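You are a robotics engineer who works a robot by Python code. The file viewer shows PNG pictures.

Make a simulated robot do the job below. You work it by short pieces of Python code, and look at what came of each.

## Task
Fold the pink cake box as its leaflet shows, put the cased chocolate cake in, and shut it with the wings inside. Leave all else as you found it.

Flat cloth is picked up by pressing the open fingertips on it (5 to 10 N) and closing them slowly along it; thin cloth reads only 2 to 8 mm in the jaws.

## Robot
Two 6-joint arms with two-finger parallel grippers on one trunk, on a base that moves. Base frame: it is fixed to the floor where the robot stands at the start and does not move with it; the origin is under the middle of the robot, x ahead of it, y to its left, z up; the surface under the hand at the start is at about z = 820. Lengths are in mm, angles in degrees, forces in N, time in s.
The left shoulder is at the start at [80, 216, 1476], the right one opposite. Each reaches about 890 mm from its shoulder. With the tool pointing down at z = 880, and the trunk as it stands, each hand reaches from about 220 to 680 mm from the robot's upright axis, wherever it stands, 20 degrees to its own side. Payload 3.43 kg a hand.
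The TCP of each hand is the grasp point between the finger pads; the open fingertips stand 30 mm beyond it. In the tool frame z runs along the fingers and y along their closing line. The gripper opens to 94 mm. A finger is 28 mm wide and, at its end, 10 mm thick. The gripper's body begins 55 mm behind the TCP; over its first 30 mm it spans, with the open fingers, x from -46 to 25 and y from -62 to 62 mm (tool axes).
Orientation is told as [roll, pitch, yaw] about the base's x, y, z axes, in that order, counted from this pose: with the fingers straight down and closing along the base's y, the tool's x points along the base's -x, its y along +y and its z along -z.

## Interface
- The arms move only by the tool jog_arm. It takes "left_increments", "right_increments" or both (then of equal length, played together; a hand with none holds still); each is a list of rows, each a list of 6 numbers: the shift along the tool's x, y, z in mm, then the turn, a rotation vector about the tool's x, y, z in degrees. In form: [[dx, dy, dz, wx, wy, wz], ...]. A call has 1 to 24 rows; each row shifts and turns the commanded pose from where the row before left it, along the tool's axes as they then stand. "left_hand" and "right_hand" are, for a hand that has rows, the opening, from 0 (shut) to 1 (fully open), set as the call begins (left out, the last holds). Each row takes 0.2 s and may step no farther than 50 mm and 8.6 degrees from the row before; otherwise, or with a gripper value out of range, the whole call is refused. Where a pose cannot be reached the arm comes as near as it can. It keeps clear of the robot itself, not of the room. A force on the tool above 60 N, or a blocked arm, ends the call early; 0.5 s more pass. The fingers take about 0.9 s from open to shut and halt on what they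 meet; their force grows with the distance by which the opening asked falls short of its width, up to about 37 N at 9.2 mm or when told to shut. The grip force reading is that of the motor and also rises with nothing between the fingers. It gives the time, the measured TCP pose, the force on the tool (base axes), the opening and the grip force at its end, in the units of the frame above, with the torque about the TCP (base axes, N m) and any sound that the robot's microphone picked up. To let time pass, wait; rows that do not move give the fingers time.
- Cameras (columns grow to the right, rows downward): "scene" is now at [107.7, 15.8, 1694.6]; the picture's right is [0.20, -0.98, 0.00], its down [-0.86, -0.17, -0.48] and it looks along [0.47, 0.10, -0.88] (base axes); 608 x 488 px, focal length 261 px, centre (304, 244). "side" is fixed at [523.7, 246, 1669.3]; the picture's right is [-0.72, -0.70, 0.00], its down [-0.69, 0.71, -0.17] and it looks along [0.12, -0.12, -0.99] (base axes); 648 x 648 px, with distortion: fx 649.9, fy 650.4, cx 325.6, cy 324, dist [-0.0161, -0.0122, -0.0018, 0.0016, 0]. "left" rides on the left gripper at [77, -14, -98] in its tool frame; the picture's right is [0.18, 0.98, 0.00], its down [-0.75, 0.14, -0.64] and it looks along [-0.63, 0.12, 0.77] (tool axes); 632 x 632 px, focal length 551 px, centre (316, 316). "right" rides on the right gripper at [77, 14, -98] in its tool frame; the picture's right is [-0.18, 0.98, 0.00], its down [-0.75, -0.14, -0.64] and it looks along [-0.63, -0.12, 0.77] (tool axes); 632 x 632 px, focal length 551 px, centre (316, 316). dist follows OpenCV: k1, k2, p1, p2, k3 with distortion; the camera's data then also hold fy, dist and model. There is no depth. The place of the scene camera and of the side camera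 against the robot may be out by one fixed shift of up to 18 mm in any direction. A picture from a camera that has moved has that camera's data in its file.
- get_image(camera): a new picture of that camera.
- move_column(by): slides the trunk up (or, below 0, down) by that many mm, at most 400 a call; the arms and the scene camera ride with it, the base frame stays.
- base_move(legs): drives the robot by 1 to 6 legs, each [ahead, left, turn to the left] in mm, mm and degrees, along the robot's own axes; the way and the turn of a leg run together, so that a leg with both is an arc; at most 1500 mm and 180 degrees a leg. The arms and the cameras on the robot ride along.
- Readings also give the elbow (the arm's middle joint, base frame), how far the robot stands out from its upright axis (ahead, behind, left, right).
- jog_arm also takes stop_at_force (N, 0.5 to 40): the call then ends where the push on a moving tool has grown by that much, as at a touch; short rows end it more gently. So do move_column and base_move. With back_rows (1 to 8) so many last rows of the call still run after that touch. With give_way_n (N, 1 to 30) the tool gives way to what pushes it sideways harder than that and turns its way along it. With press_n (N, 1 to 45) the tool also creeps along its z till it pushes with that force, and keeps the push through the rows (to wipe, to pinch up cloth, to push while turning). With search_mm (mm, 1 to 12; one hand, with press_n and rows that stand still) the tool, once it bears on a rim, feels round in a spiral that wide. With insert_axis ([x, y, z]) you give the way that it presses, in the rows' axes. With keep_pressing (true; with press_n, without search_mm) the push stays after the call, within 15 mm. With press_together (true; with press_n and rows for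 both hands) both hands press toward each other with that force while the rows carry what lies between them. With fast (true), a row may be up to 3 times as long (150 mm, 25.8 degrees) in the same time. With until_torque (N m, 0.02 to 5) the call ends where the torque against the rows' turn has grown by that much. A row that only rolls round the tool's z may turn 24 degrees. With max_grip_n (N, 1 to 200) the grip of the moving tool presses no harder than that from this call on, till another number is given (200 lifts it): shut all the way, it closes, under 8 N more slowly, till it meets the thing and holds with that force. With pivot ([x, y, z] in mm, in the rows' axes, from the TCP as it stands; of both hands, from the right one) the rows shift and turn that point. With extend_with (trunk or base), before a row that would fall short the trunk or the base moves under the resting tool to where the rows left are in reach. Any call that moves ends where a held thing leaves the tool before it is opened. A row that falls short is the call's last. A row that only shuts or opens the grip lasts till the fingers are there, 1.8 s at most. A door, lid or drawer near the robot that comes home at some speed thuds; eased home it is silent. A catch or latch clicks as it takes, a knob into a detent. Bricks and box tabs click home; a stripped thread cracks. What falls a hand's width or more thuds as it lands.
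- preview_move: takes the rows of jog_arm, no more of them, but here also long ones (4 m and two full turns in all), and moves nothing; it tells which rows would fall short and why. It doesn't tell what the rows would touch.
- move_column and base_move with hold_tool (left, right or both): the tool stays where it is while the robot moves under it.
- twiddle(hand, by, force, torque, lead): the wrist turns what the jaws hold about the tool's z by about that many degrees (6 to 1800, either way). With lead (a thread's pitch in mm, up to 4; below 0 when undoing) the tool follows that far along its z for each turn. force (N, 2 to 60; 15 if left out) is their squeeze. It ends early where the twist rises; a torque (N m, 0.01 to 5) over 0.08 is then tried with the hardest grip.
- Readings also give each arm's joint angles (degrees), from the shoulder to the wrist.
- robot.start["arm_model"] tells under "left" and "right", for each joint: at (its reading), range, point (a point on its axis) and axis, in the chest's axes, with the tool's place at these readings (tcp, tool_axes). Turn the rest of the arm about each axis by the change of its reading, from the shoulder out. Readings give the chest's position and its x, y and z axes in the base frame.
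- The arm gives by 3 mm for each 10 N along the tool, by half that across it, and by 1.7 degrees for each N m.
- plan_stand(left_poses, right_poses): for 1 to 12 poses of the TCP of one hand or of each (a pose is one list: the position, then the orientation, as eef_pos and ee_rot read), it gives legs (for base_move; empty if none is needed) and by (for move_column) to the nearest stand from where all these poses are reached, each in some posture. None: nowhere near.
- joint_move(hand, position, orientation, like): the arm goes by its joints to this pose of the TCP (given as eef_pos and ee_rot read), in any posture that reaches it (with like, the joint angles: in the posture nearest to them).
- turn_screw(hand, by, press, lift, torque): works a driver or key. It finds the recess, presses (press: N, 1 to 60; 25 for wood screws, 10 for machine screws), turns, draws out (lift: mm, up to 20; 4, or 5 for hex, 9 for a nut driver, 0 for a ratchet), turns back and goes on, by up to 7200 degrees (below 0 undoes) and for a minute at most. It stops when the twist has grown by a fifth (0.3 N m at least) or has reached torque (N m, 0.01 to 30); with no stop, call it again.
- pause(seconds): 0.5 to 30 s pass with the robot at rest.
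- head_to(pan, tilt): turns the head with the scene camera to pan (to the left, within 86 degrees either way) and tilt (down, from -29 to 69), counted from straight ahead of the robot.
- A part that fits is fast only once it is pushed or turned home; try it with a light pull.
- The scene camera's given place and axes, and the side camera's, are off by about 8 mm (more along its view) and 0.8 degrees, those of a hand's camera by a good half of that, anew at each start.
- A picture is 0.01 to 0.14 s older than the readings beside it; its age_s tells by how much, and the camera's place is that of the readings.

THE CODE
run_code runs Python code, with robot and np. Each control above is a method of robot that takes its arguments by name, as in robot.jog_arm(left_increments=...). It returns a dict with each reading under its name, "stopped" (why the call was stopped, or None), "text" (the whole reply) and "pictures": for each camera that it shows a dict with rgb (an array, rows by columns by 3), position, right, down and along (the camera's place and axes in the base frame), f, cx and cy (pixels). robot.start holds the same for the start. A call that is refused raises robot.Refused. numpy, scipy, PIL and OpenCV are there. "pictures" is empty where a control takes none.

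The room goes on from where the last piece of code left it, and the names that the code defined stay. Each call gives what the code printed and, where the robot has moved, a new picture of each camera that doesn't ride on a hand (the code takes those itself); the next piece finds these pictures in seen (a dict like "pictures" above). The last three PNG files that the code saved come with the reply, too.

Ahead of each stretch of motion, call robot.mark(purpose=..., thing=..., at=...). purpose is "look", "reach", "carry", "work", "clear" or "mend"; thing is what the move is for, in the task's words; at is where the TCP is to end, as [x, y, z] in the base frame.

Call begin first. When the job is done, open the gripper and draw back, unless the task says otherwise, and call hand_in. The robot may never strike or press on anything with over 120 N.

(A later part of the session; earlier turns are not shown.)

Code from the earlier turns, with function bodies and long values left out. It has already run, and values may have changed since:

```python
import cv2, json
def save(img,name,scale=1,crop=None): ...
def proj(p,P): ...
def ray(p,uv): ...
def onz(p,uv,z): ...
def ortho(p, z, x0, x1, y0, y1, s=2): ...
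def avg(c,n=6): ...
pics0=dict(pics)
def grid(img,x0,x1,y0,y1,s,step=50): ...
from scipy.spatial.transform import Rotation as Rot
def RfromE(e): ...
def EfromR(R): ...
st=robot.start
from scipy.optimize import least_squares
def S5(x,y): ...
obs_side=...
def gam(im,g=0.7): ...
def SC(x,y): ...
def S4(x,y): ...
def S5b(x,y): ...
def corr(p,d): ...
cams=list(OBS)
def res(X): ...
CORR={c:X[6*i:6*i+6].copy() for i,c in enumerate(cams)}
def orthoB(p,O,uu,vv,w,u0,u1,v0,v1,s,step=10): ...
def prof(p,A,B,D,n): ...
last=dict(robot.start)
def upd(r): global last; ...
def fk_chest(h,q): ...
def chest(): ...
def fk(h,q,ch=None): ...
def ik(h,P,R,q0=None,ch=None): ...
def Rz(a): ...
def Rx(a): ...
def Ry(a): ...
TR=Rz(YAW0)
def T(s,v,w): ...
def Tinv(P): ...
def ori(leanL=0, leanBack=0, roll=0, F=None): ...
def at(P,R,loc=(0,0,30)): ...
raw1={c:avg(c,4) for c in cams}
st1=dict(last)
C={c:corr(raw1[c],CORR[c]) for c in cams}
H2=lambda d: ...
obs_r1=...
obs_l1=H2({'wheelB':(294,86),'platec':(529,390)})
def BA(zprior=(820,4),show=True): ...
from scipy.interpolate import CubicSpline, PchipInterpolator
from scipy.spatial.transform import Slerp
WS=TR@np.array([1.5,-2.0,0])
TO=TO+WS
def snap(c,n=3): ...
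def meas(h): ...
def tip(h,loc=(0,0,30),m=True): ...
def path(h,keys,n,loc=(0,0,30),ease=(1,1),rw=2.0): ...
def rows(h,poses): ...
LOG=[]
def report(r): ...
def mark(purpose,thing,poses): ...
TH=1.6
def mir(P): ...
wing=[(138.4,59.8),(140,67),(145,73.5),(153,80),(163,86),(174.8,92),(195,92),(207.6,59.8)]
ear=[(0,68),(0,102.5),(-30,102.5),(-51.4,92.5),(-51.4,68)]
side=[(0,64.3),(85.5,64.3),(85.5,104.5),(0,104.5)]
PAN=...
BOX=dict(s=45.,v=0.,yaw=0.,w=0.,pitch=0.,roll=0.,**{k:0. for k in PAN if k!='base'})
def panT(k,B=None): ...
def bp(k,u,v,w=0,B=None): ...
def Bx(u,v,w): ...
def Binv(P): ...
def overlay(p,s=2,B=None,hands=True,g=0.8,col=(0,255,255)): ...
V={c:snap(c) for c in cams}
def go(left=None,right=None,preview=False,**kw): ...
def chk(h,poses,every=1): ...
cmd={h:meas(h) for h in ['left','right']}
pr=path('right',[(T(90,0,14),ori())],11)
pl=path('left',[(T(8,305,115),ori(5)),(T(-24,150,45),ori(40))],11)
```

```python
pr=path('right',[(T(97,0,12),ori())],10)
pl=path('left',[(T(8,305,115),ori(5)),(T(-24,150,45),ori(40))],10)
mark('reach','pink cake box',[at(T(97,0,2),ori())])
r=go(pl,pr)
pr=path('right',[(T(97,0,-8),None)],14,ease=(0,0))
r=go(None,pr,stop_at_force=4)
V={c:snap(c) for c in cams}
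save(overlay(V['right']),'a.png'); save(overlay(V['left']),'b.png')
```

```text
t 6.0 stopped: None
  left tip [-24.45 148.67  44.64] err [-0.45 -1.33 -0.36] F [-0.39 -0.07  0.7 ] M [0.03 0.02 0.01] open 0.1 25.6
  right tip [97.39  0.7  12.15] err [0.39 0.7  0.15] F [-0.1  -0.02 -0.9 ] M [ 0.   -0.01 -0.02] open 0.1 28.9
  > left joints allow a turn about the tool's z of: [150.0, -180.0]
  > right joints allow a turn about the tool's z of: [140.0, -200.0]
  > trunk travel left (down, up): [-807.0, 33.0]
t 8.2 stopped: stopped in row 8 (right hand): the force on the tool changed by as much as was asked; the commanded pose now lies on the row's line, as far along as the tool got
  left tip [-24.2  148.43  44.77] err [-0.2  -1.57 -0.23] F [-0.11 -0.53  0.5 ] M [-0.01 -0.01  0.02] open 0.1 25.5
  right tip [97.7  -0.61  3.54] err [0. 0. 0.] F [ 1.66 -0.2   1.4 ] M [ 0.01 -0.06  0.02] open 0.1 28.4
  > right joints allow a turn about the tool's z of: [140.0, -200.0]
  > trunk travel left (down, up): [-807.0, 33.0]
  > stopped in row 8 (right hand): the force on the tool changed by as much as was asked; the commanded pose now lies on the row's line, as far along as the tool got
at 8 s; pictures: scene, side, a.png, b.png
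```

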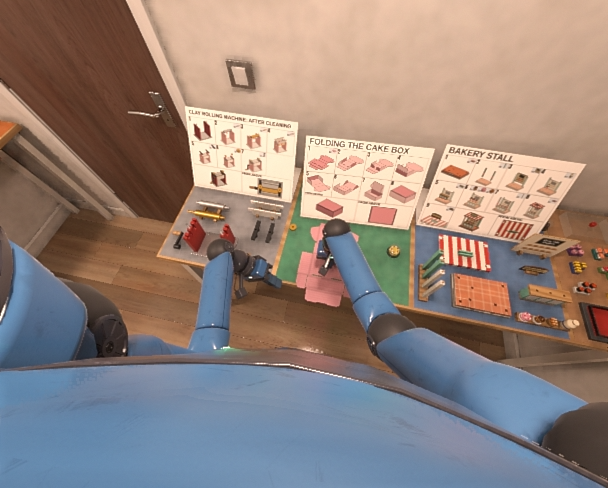

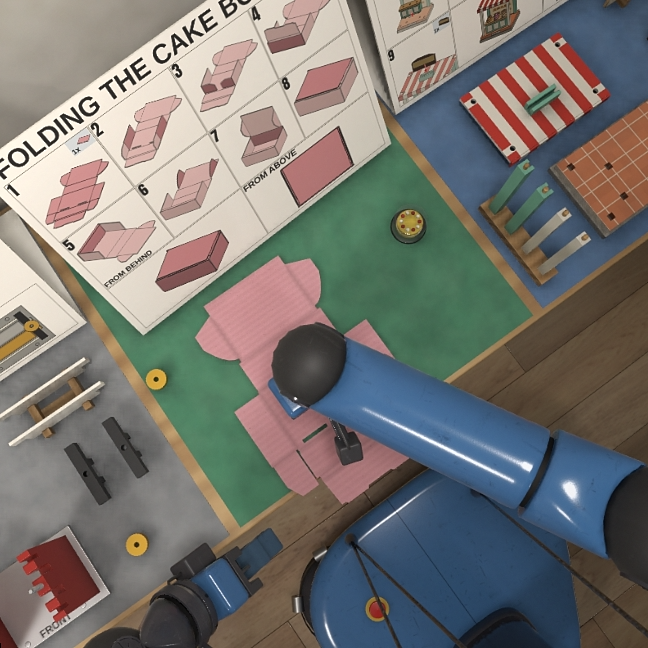

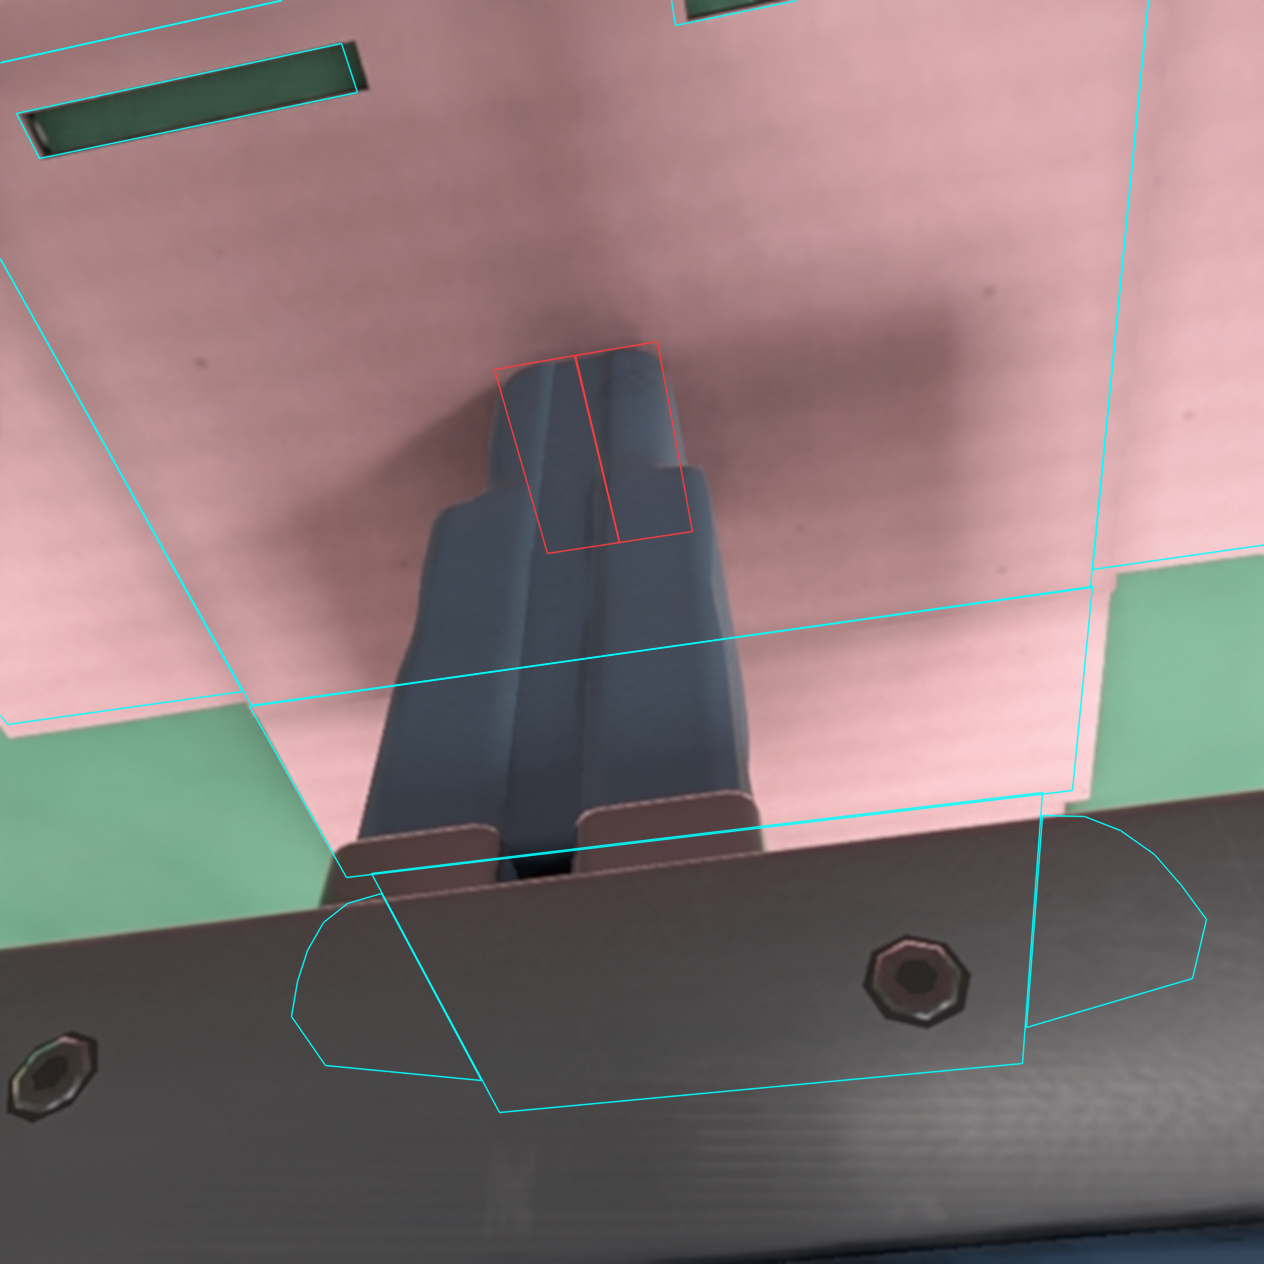

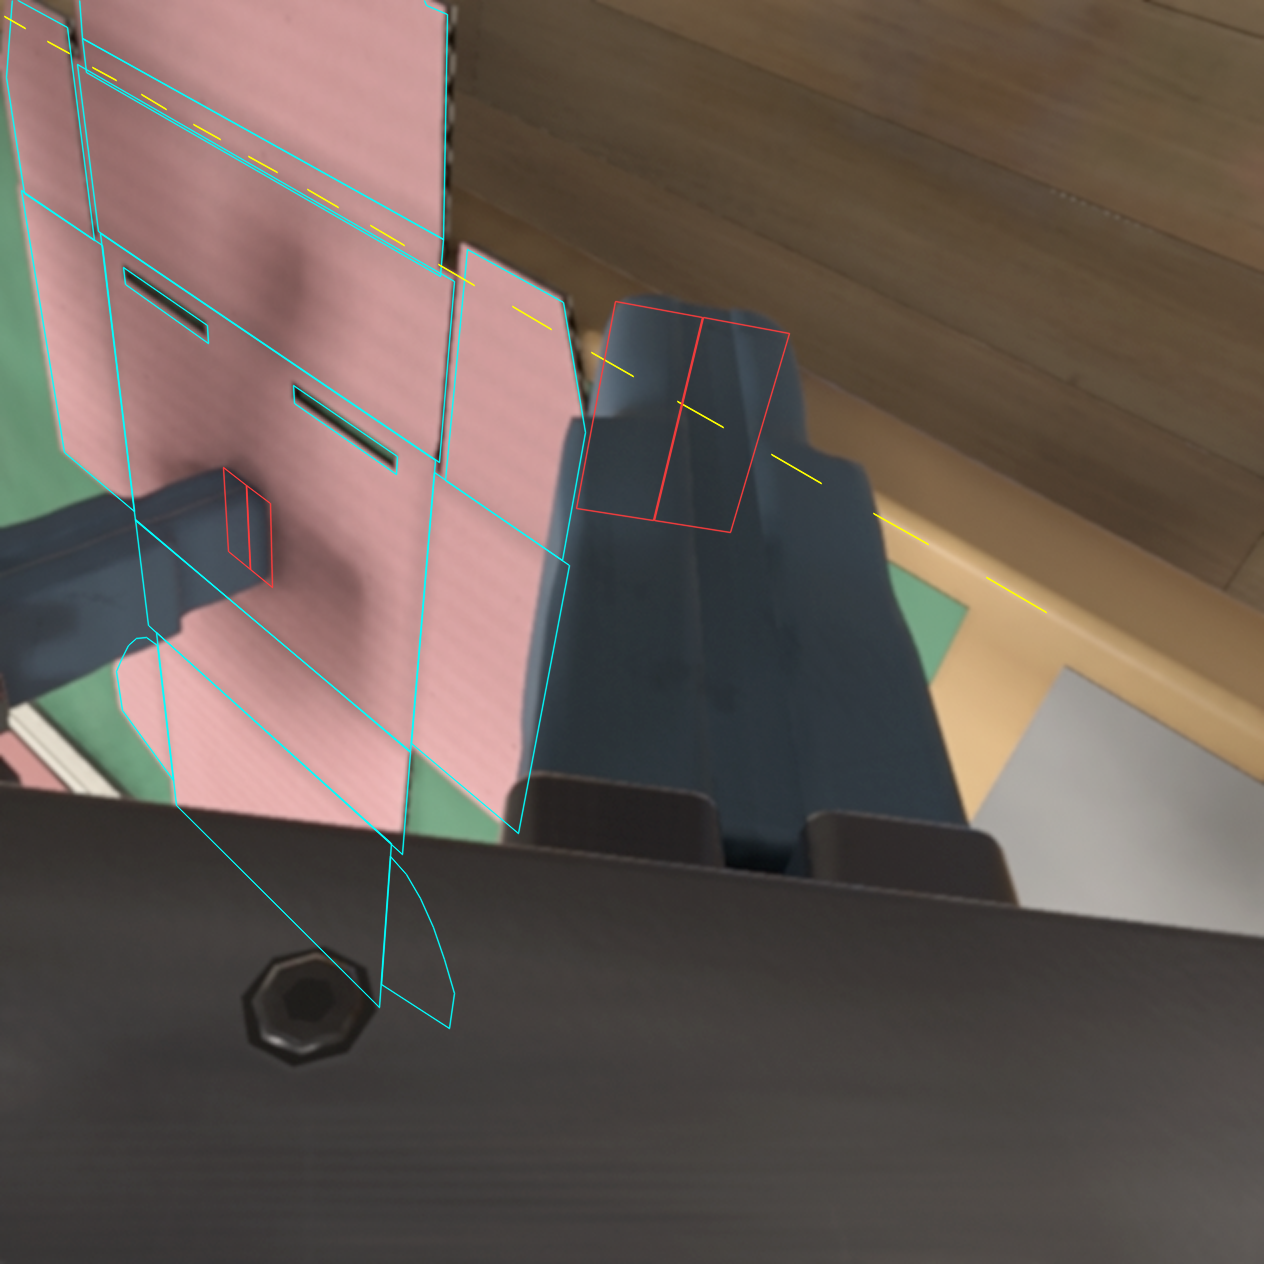

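```python
TO=TO+np.array([0,0,1.3]); WS=WS+np.array([0,0,1.3]); TH=1.9
MOUNT={'left':(np.array([77,-14,-98.]),np.array([[0.1840,0.9829,0],[-0.7540,0.1412,-0.6415],[-0.6305,0.1180,0.7671]]).T),
       'right':(np.array([77,14,-98.]),np.array([[-0.1848,0.9828,0],[-0.7540,-0.1418,-0.6414],[-0.6303,-0.1185,0.7672]]).T)}
def snap(c,n=3):
    p=avg(c,n)
    if c in MOUNT:
        P,R=meas(c); p['position']=(2*(P+R@MOUNT[c][0])+p['position'])/3; p['tool']=(P,R)
    raw=dict(p); p=corr(p,CORR[c]); p['raw']=raw
    if c=='side': p['position']=p['position']+WS
    return p
t0=Tinv(tip('right',m=False))
pr=path('right',[(T(t0[0]-68,t0[1],t0[2]),None)],12)
pr=[cmd['right']]*2+pr
mark('work','pink cake box',pr)
r=go(None,pr,press_n=10,keep_pressing=True)
BOX['s']=45-68
V={c:snap(c) for c in cams}
save(overlay(V['right']),'a.png'); save(overlay(V['left']),'b.png'); save(overlay(V['side'],4)[1000:2400,700:2100],'c.png')
```

```text
t 11.3 stopped: None
  left tip [-24.24 148.33  43.6 ] err [-0.24 -1.67 -0.1 ] F [ 0.2   0.04 -0.7 ] M [-0.02  0.02  0.02] open 0.1 25.5
  right tip [32.13 -0.12  1.54] err [0. 0. 0.] F [ 4.27 -1.66 11.2 ] M [-0.02 -0.    0.05] open 0.1 28.6
  > right_still pressing with: 10
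  > right joints allow a turn about the tool's z of: [140.0, -200.0]
  > trunk travel left (down, up): [-807.0, 33.0]
at 11 s; pictures: scene, side, a.png, b.png, c.png
```

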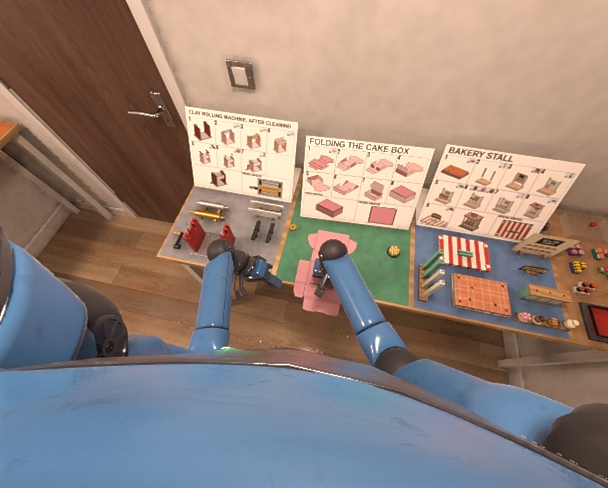

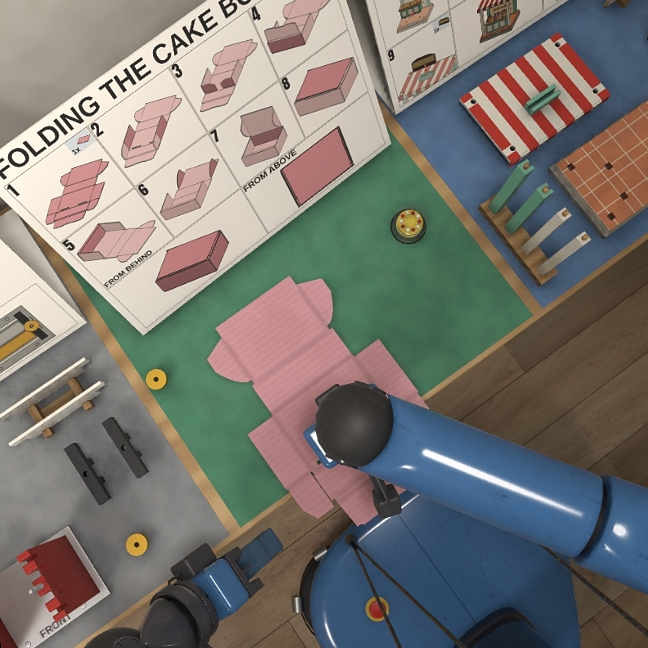

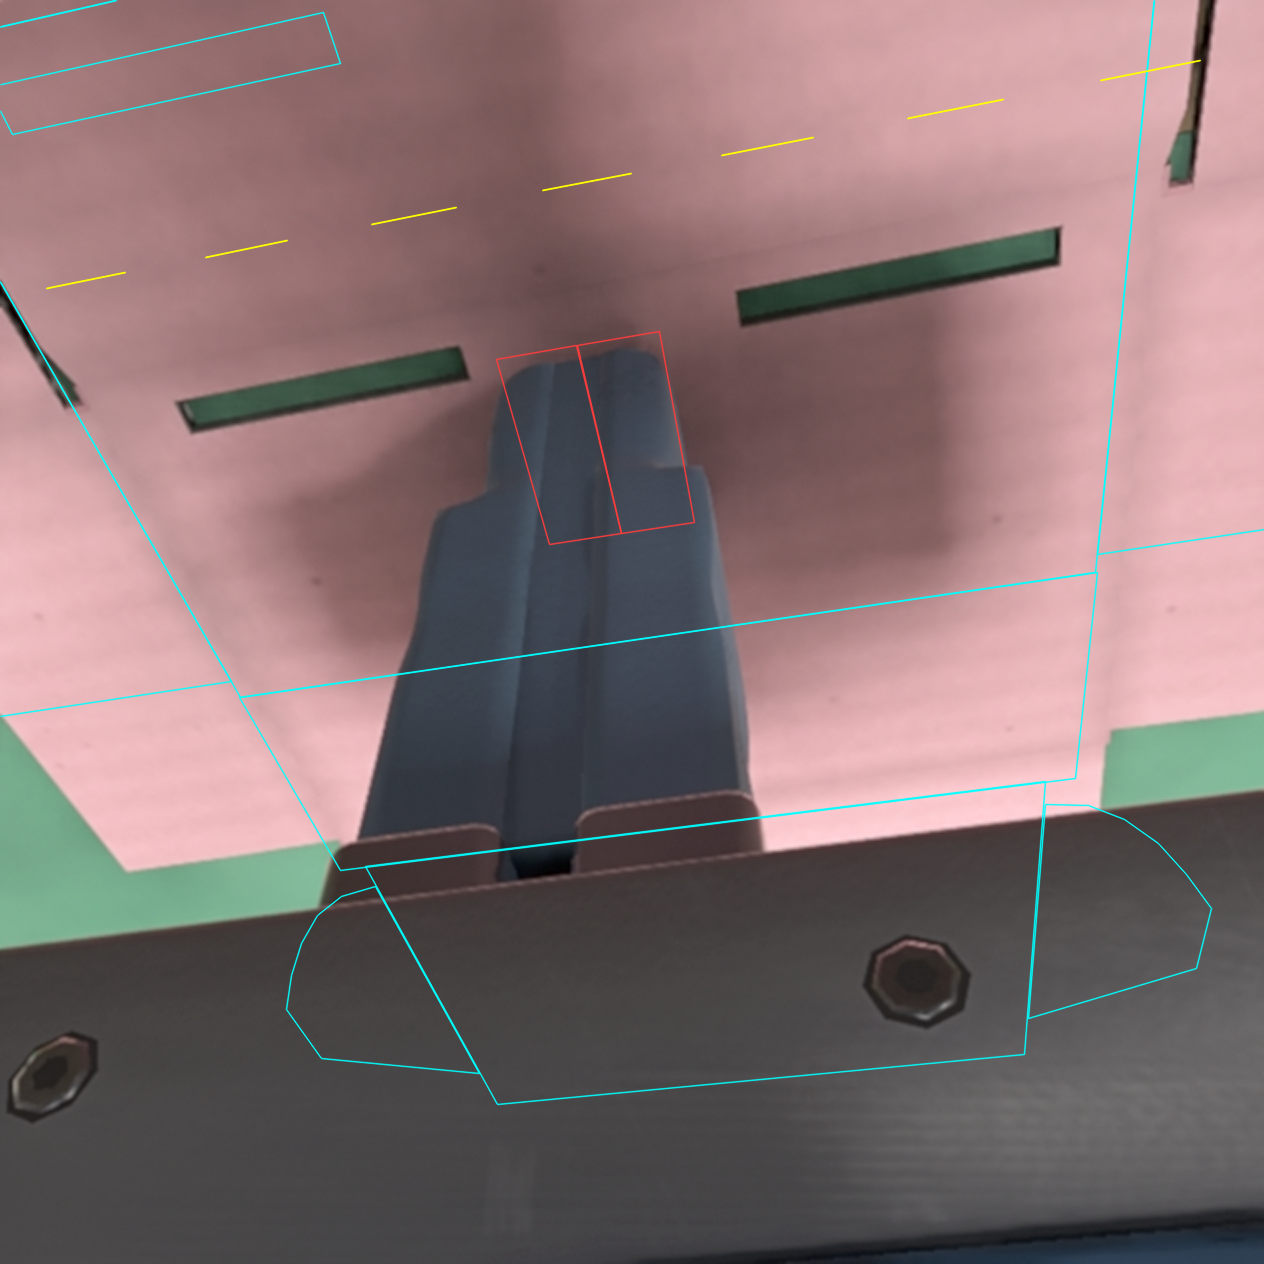

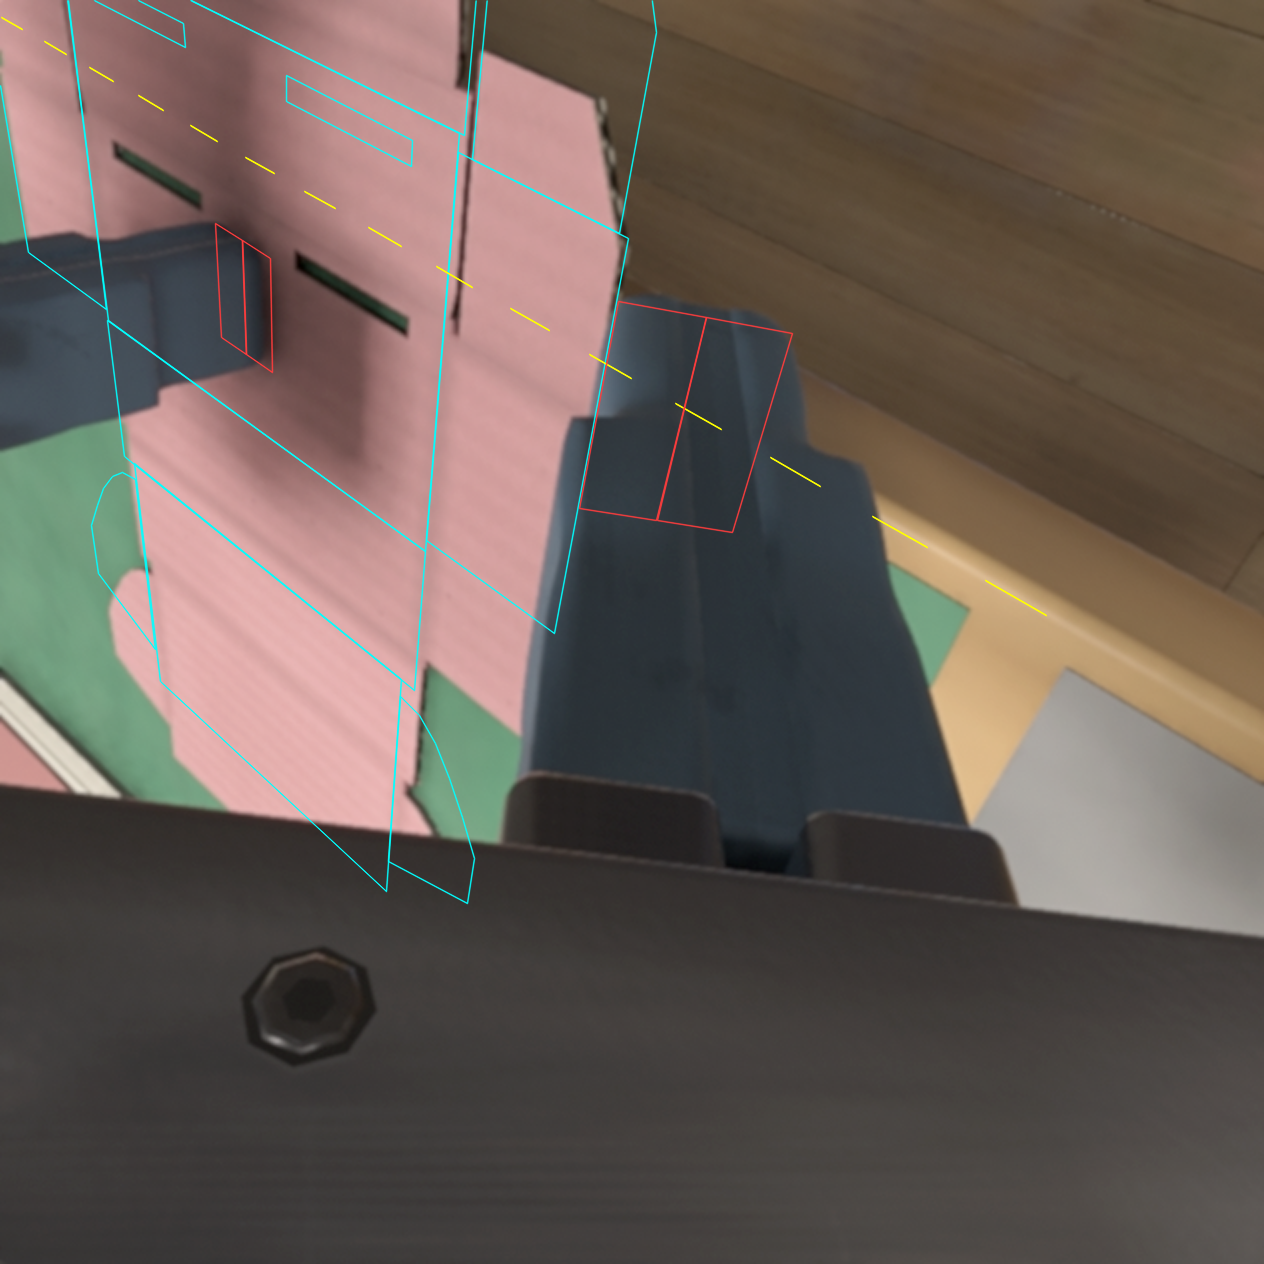

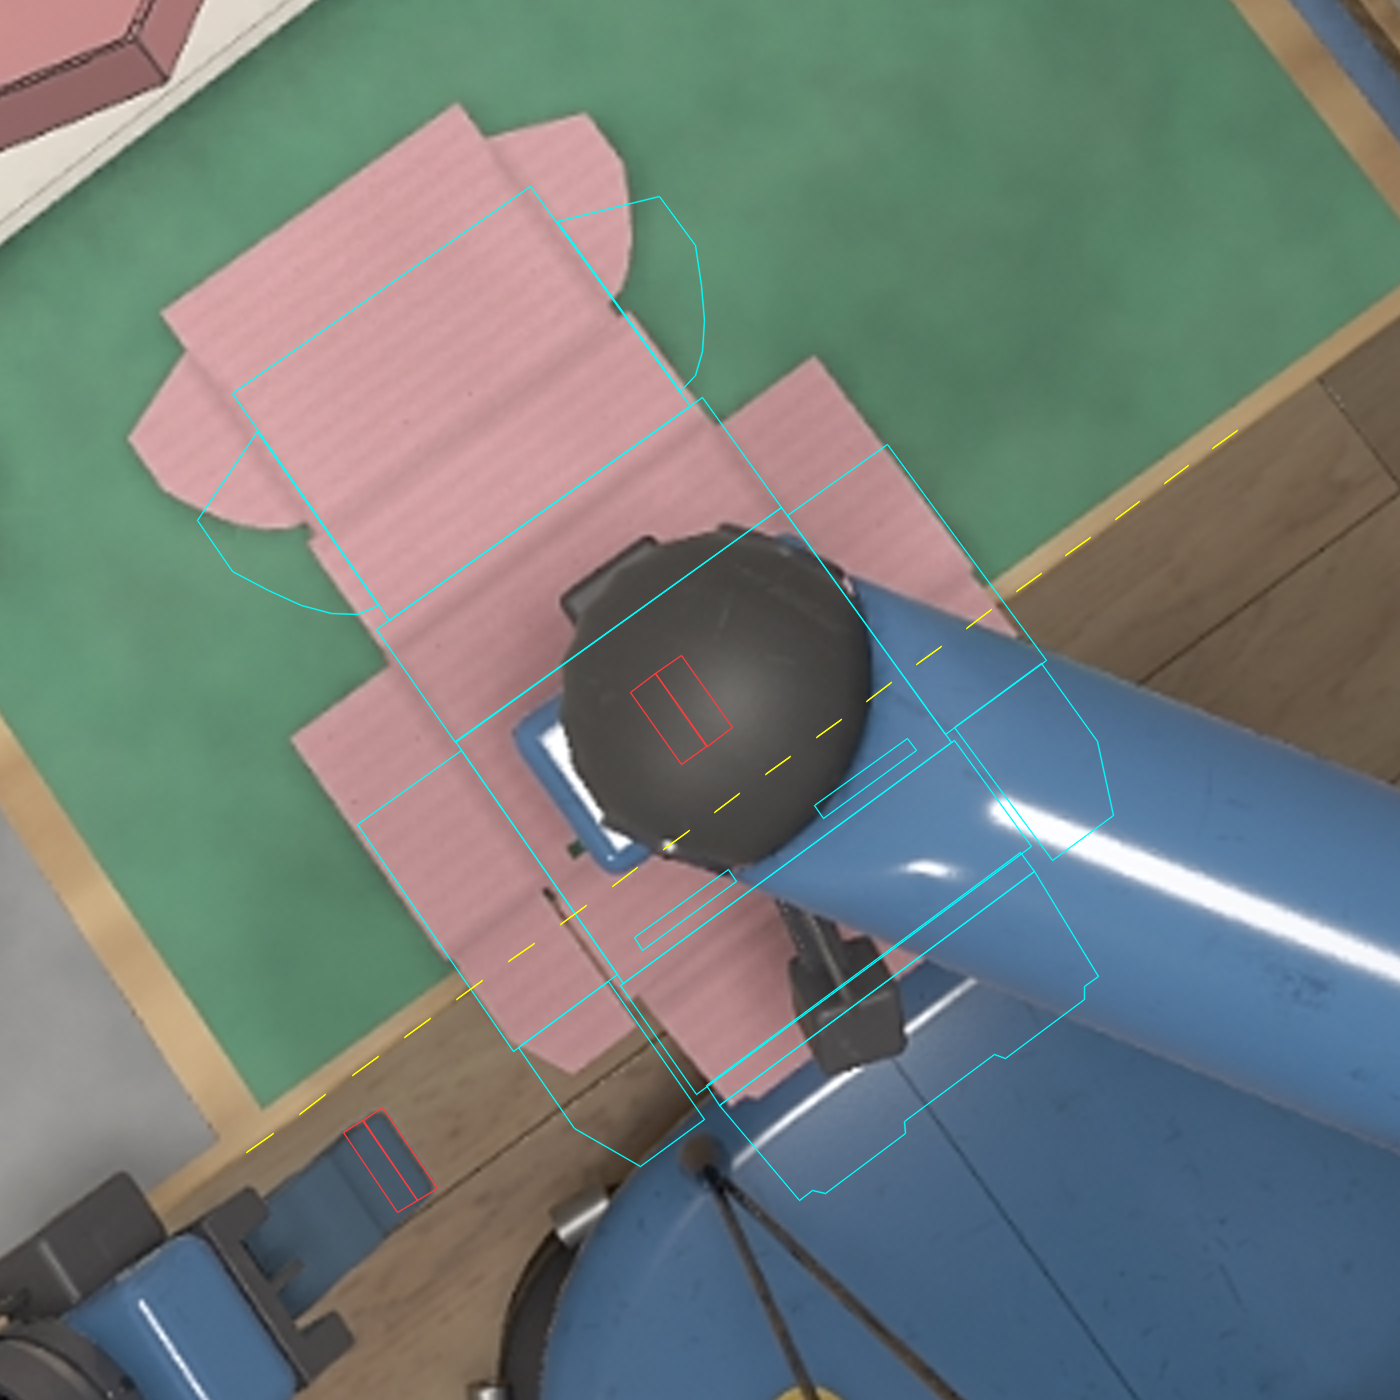

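```python
BOX['s']=14.5
pr=path('right',[(T(45,0,11),ori()),(T(95,0,11),None),(T(109,0,1.5),None)],8)
mark('mend','pink cake box',pr)
r=go(None,pr)
t0=Tinv(tip('right',m=False))
pr=[cmd['right']]*2+path('right',[(T(28,0,t0[2]),None)],14)
mark('work','pink cake box',pr)
r=go(None,pr,press_n=10,keep_pressing=True)
BOX['s']=-22
V={c:snap(c) for c in cams}
def show(side=True):
    save(np.hstack([overlay(V['left'],1.5),overlay(V['right'],1.5)]),'a.png')
    if side: save(np.hstack([overlay(V['side'],3)[850:1850,550:1550],overlay(V['scene'],8)[1700:2700,2150:3000]]),'b.png')
show()
```

```text
t 13.4 stopped: None
  left tip [-26.8 148.2  44. ] err [-2.8 -1.8  0.3] F [-0.11 -0.53 -0.6 ] M [-0.04  0.02 -0.01] open 0.1 25.5
  right tip [103.11  -0.24   2.37] err [-5.89 -0.24  0.87] F [-7.5  -0.66 13.6 ] M [-0.02  0.12  0.01] open 0.1 29.0
  > right joints allow a turn about the tool's z of: [140.0, -200.0]
  > trunk travel left (down, up): [-807.0, 33.0]
t 17.1 stopped: None
  left tip [-25.82 148.47  44.56] err [-1.82 -1.53  0.86] F [ 0.21 -0.06  0.5 ] M [-0.03  0.03 -0.03] open 0.1 25.1
  right tip [26.84 -0.64  2.53] err [0. 0. 0.] F [ 5.22 -0.78 10.9 ] M [-0.03 -0.09  0.02] open 0.1 28.0
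  > right_still pressing with: 10
  > right joints allow a turn about the tool's z of: [140.0, -200.0]
  > trunk travel left (down, up): [-807.0, 33.0]
at 17 s; pictures: scene, side, a.png, b.png
```

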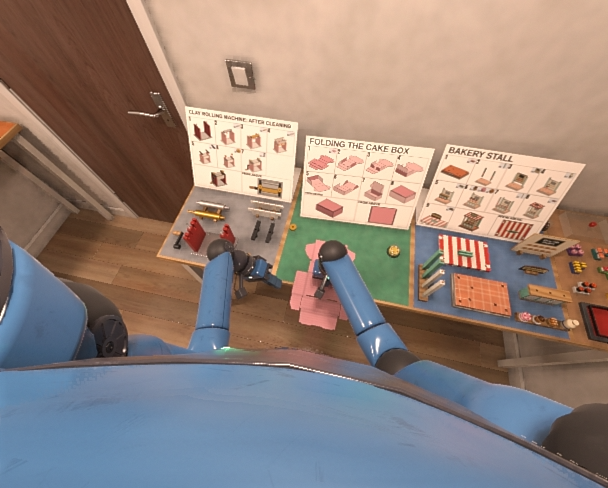

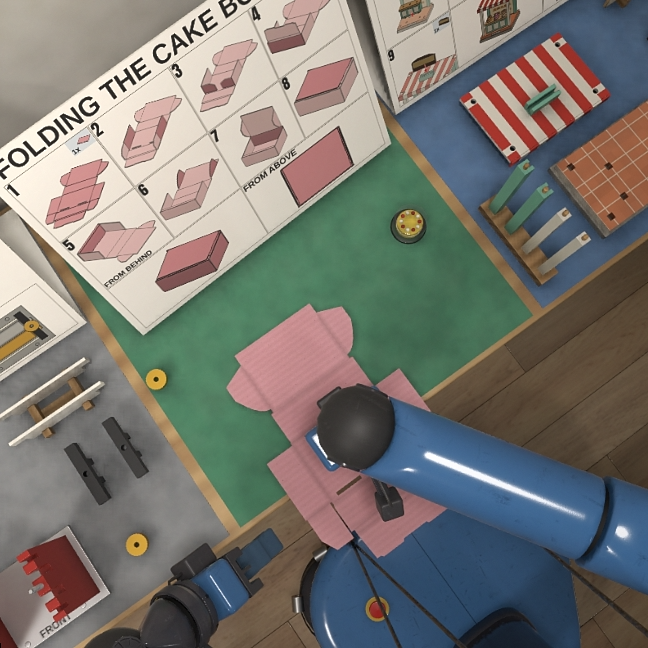

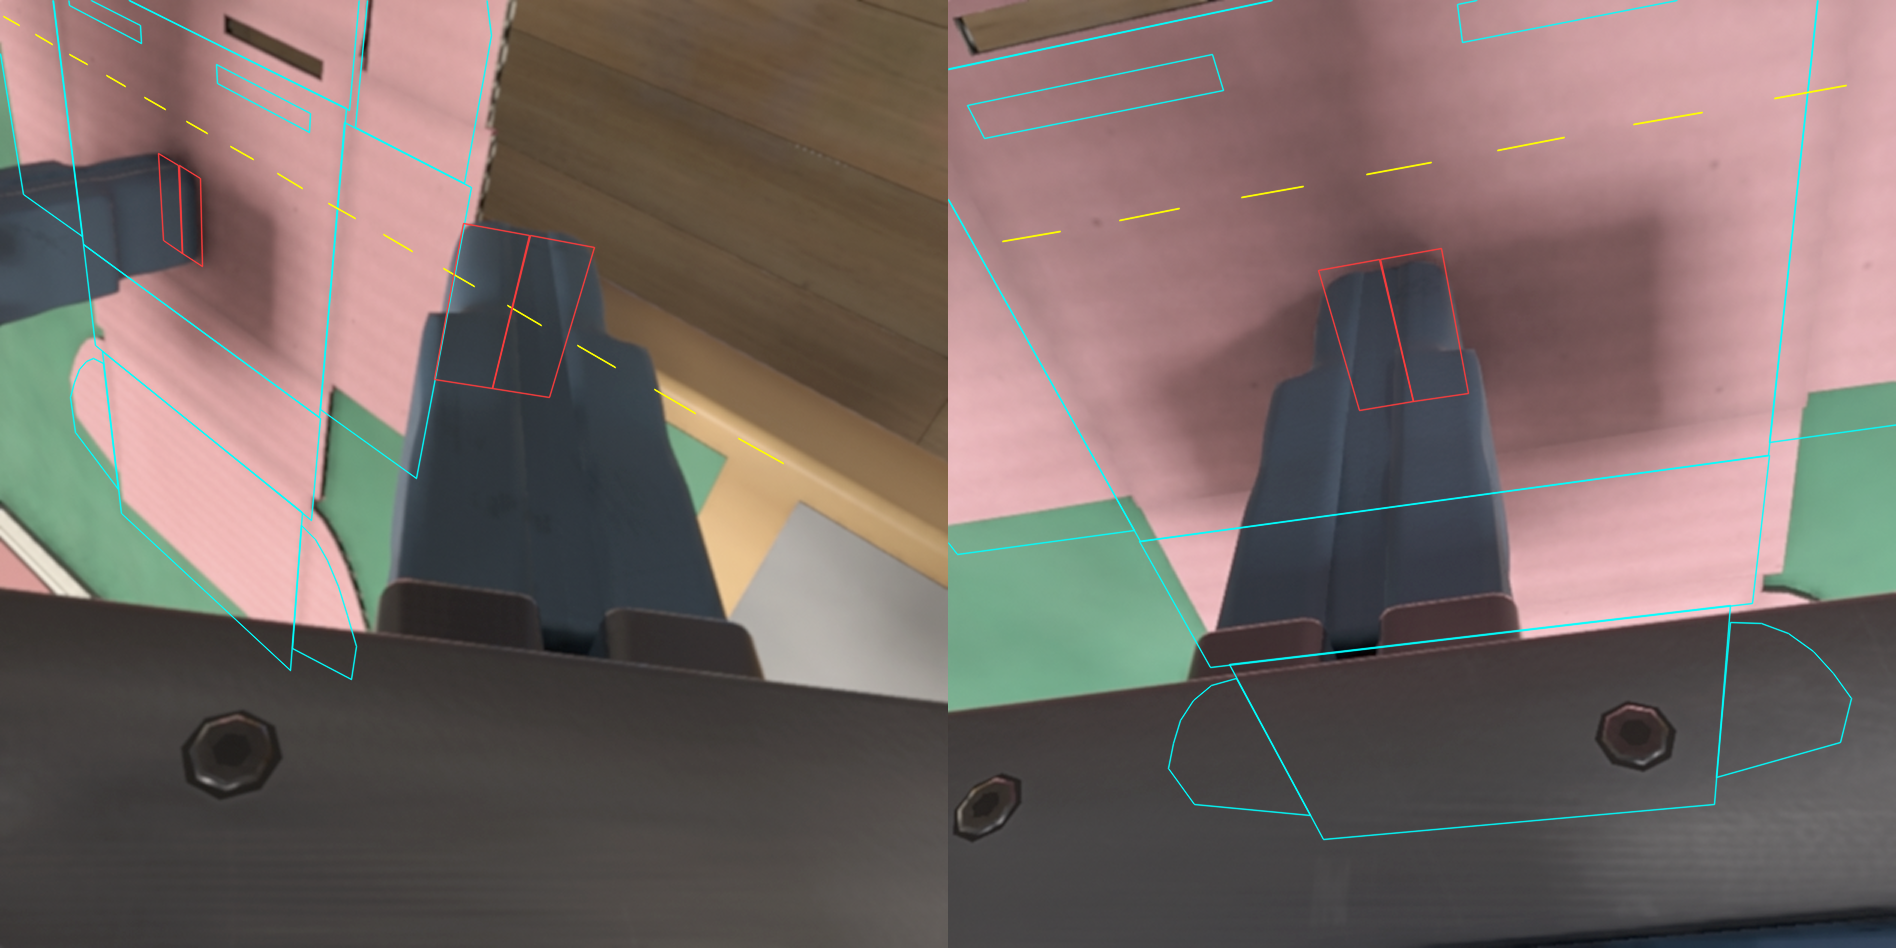

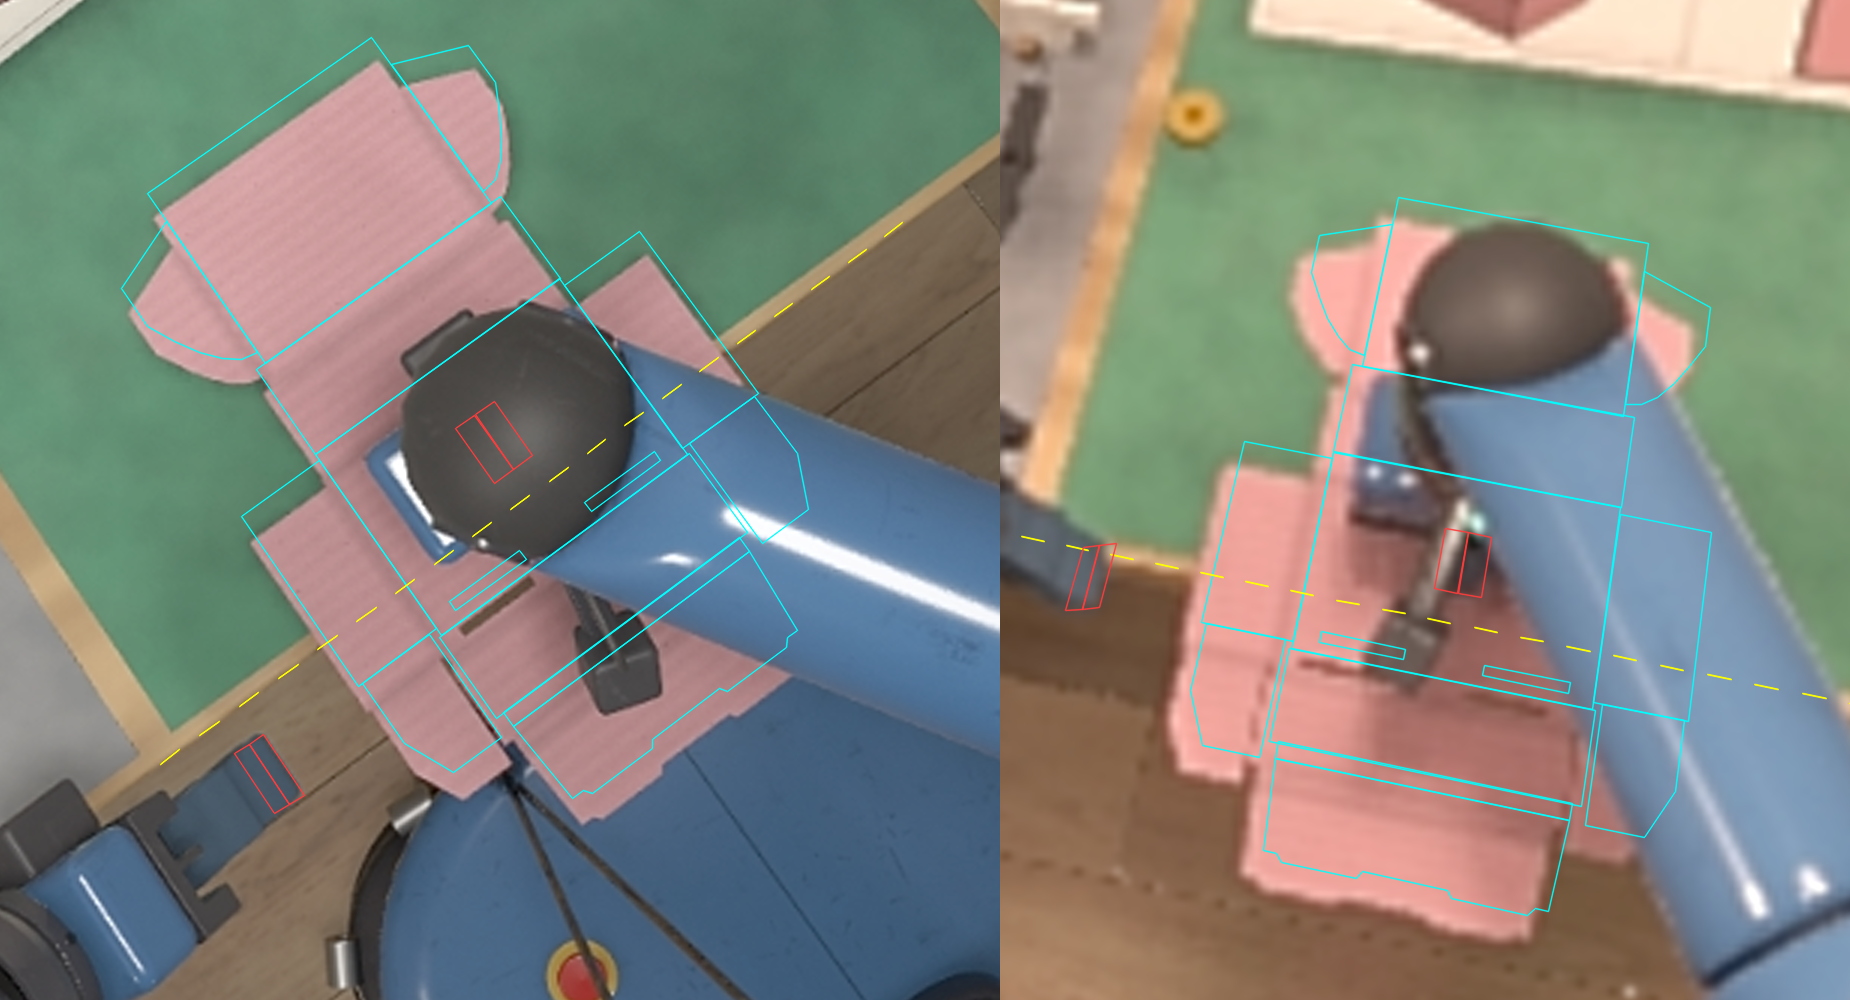

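```python
def fitbox(obs,free,apply=True,cam_sd=0.8):
    views=[]; 
    for o in obs:
        if not any(o[0] is v for v in views): views.append(o[0])
    def f(x):
        B=dict(BOX); B.update(zip(free,x[:len(free)])); d=x[len(free):].reshape(-1,3); r=list(d.ravel()/cam_sd)
        for p,k,uvw,px in obs:
            i=[p is v for v in views].index(True)
            r+=list((proj(p,bp(k,*uvw,B=B)-d[i]) if len(uvw)==3 else proj(p,bp(k,*uvw,0,B)-d[i]))-np.array(px))
        return np.array(r)
    s=least_squares(f,np.r_[[BOX[k] for k in free],np.zeros(3*len(views))],loss='soft_l1')
    out=dict(zip(free,s.x.round(1).tolist())); print(out,'cam',s.x[len(free):],'res',s.fun[3*len(views):].round(1))
    if apply: BOX.update(out)
    return out
sS=lambda x,y:((550+x)/3,(850+y)/3); sL=lambda x,y:(x/1.5,y/1.5); sR=lambda x,y:((x-948)/1.5,y/1.5)
h_=TH/2
fitbox([(V['side'],'lid',(222.5,-59.6),sS(379,60)),(V['side'],'lid',(222.5,59.6),sS(154,217)),(V['side'],'sideL',(85.5,104.5),sS(250,542)),(V['side'],'sideR',(85.5,-104.5),sS(648,254)),(V['side'],'earL',(-51.4,92.5),sS(463,799)),
 (V['left'],'base',(6.2,53.5,h_),sL(322,80)),(V['left'],'base',(1.5,17,h_),sL(224,14)),(V['left'],'base',(85.5,65.3,h_),sL(333,386)),
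 (V['right'],'base',(85.5,65.3,h_),sR(1808,393)),(V['right'],'base',(85.5,-65.3,h_),sR(1131,496)),(V['right'],'base',(6.2,-53.5,h_),sR(972,55))],['s','v','yaw'])
def unload(h):
    P,R=meas(h); F=R.T@np.array(last[h+'_force']); return P-R@(F*np.array([.15,.15,.3])),R
cmd['right']=(T(26,-0.4,-1.0)-ori()@np.array([0,0,30.]),ori())
cmd['left']=(cmd['left'][0]+TR@np.array([-1,-1.6,0]),cmd['left'][1])
def wallpt(sg,u,a,h): return Bx(u,sg*(64.3+a),TH/2+h)
def wallarc(sg,u,th,r=30): return wallpt(sg,u,r*np.cos(np.radians(th)),r*np.sin(np.radians(th)))
cL=(0,-9,29); u0=-BOX['s']-21
pl=path('left',[(wallpt(1,u0,52,8),ori(40)),(wallpt(1,u0,31,-16),None)],6,cL)
mark('reach','left side wall of the box',pl)
r=go(pl)
pl=path('left',[(wallarc(1,u0,0),None),(wallarc(1,u0,20),None),(wallarc(1,u0,40),None),(wallarc(1,u0+8,60),None),(wallarc(1,u0+16,80),None),(wallarc(1,u0+20,97),None),(wallarc(1,u0+22,110),None)],15,cL)
mark('work','left side wall of the box',pl)
r=go(pl+[pl[-1]]*3)
BOX['sideL']=112
V={c:snap(c) for c in cams}; show()
```

```text
{'s': -33.1, 'v': 3.6, 'yaw': 0.3} cam [-0.47  0.89 -0.09  1.76 -0.25 -0.33 -0.35 -0.4  -0.11] res [-0.4  0.5  0.   0.7  0.1  0.3 -0.4  0.1  0.4  0.1  0.2  1.3  0.1  0.2 -0.5 -2.   0.4 -0.  -1.6 -1.3  0.1  0.5]
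t 18.5 stopped: None
  left tip [-23.02 104.54 -20.79] err [-1.52 -0.67  0.81] F [-0.05  0.3   0.6 ] M [ 0.01  0.01 -0.02] open 0.1 25.3
  right tip [26.43 -0.26  2.78] err [0.43 0.14 3.78] F [ 3.31 -0.31  8.5 ] M [-0.02 -0.08 -0.04] open 0.1 28.4
  > right_still pressing with: 10
  > left joints allow a turn about the tool's z of: [150.0, -190.0]
  > trunk travel left (down, up): [-807.0, 33.0]
t 22.2 stopped: None
  left tip [ 0.79 65.67 23.25] err [0.07 1.6  0.66] F [-0.21  2.81 -0.1 ] M [ 0.06  0.05 -0.07] open 0.1 24.9
  right tip [27.02  1.1   2.12] err [1.02 1.5  3.12] F [ 3.77 -0.03  9.5 ] M [-0.01 -0.08 -0.01] open 0.1 29.0
  > left_mean force: [-0.64, 3.09, -0.2]
  > right_mean force: [4.03, -1.47, 10.02]
  > right_still pressing with: 10
  > left joints allow a turn about the tool's z of: [160.0, -170.0]
  > trunk travel left (down, up): [-807.0, 33.0]
at 22 s; pictures: scene, side, a.png, b.png
```

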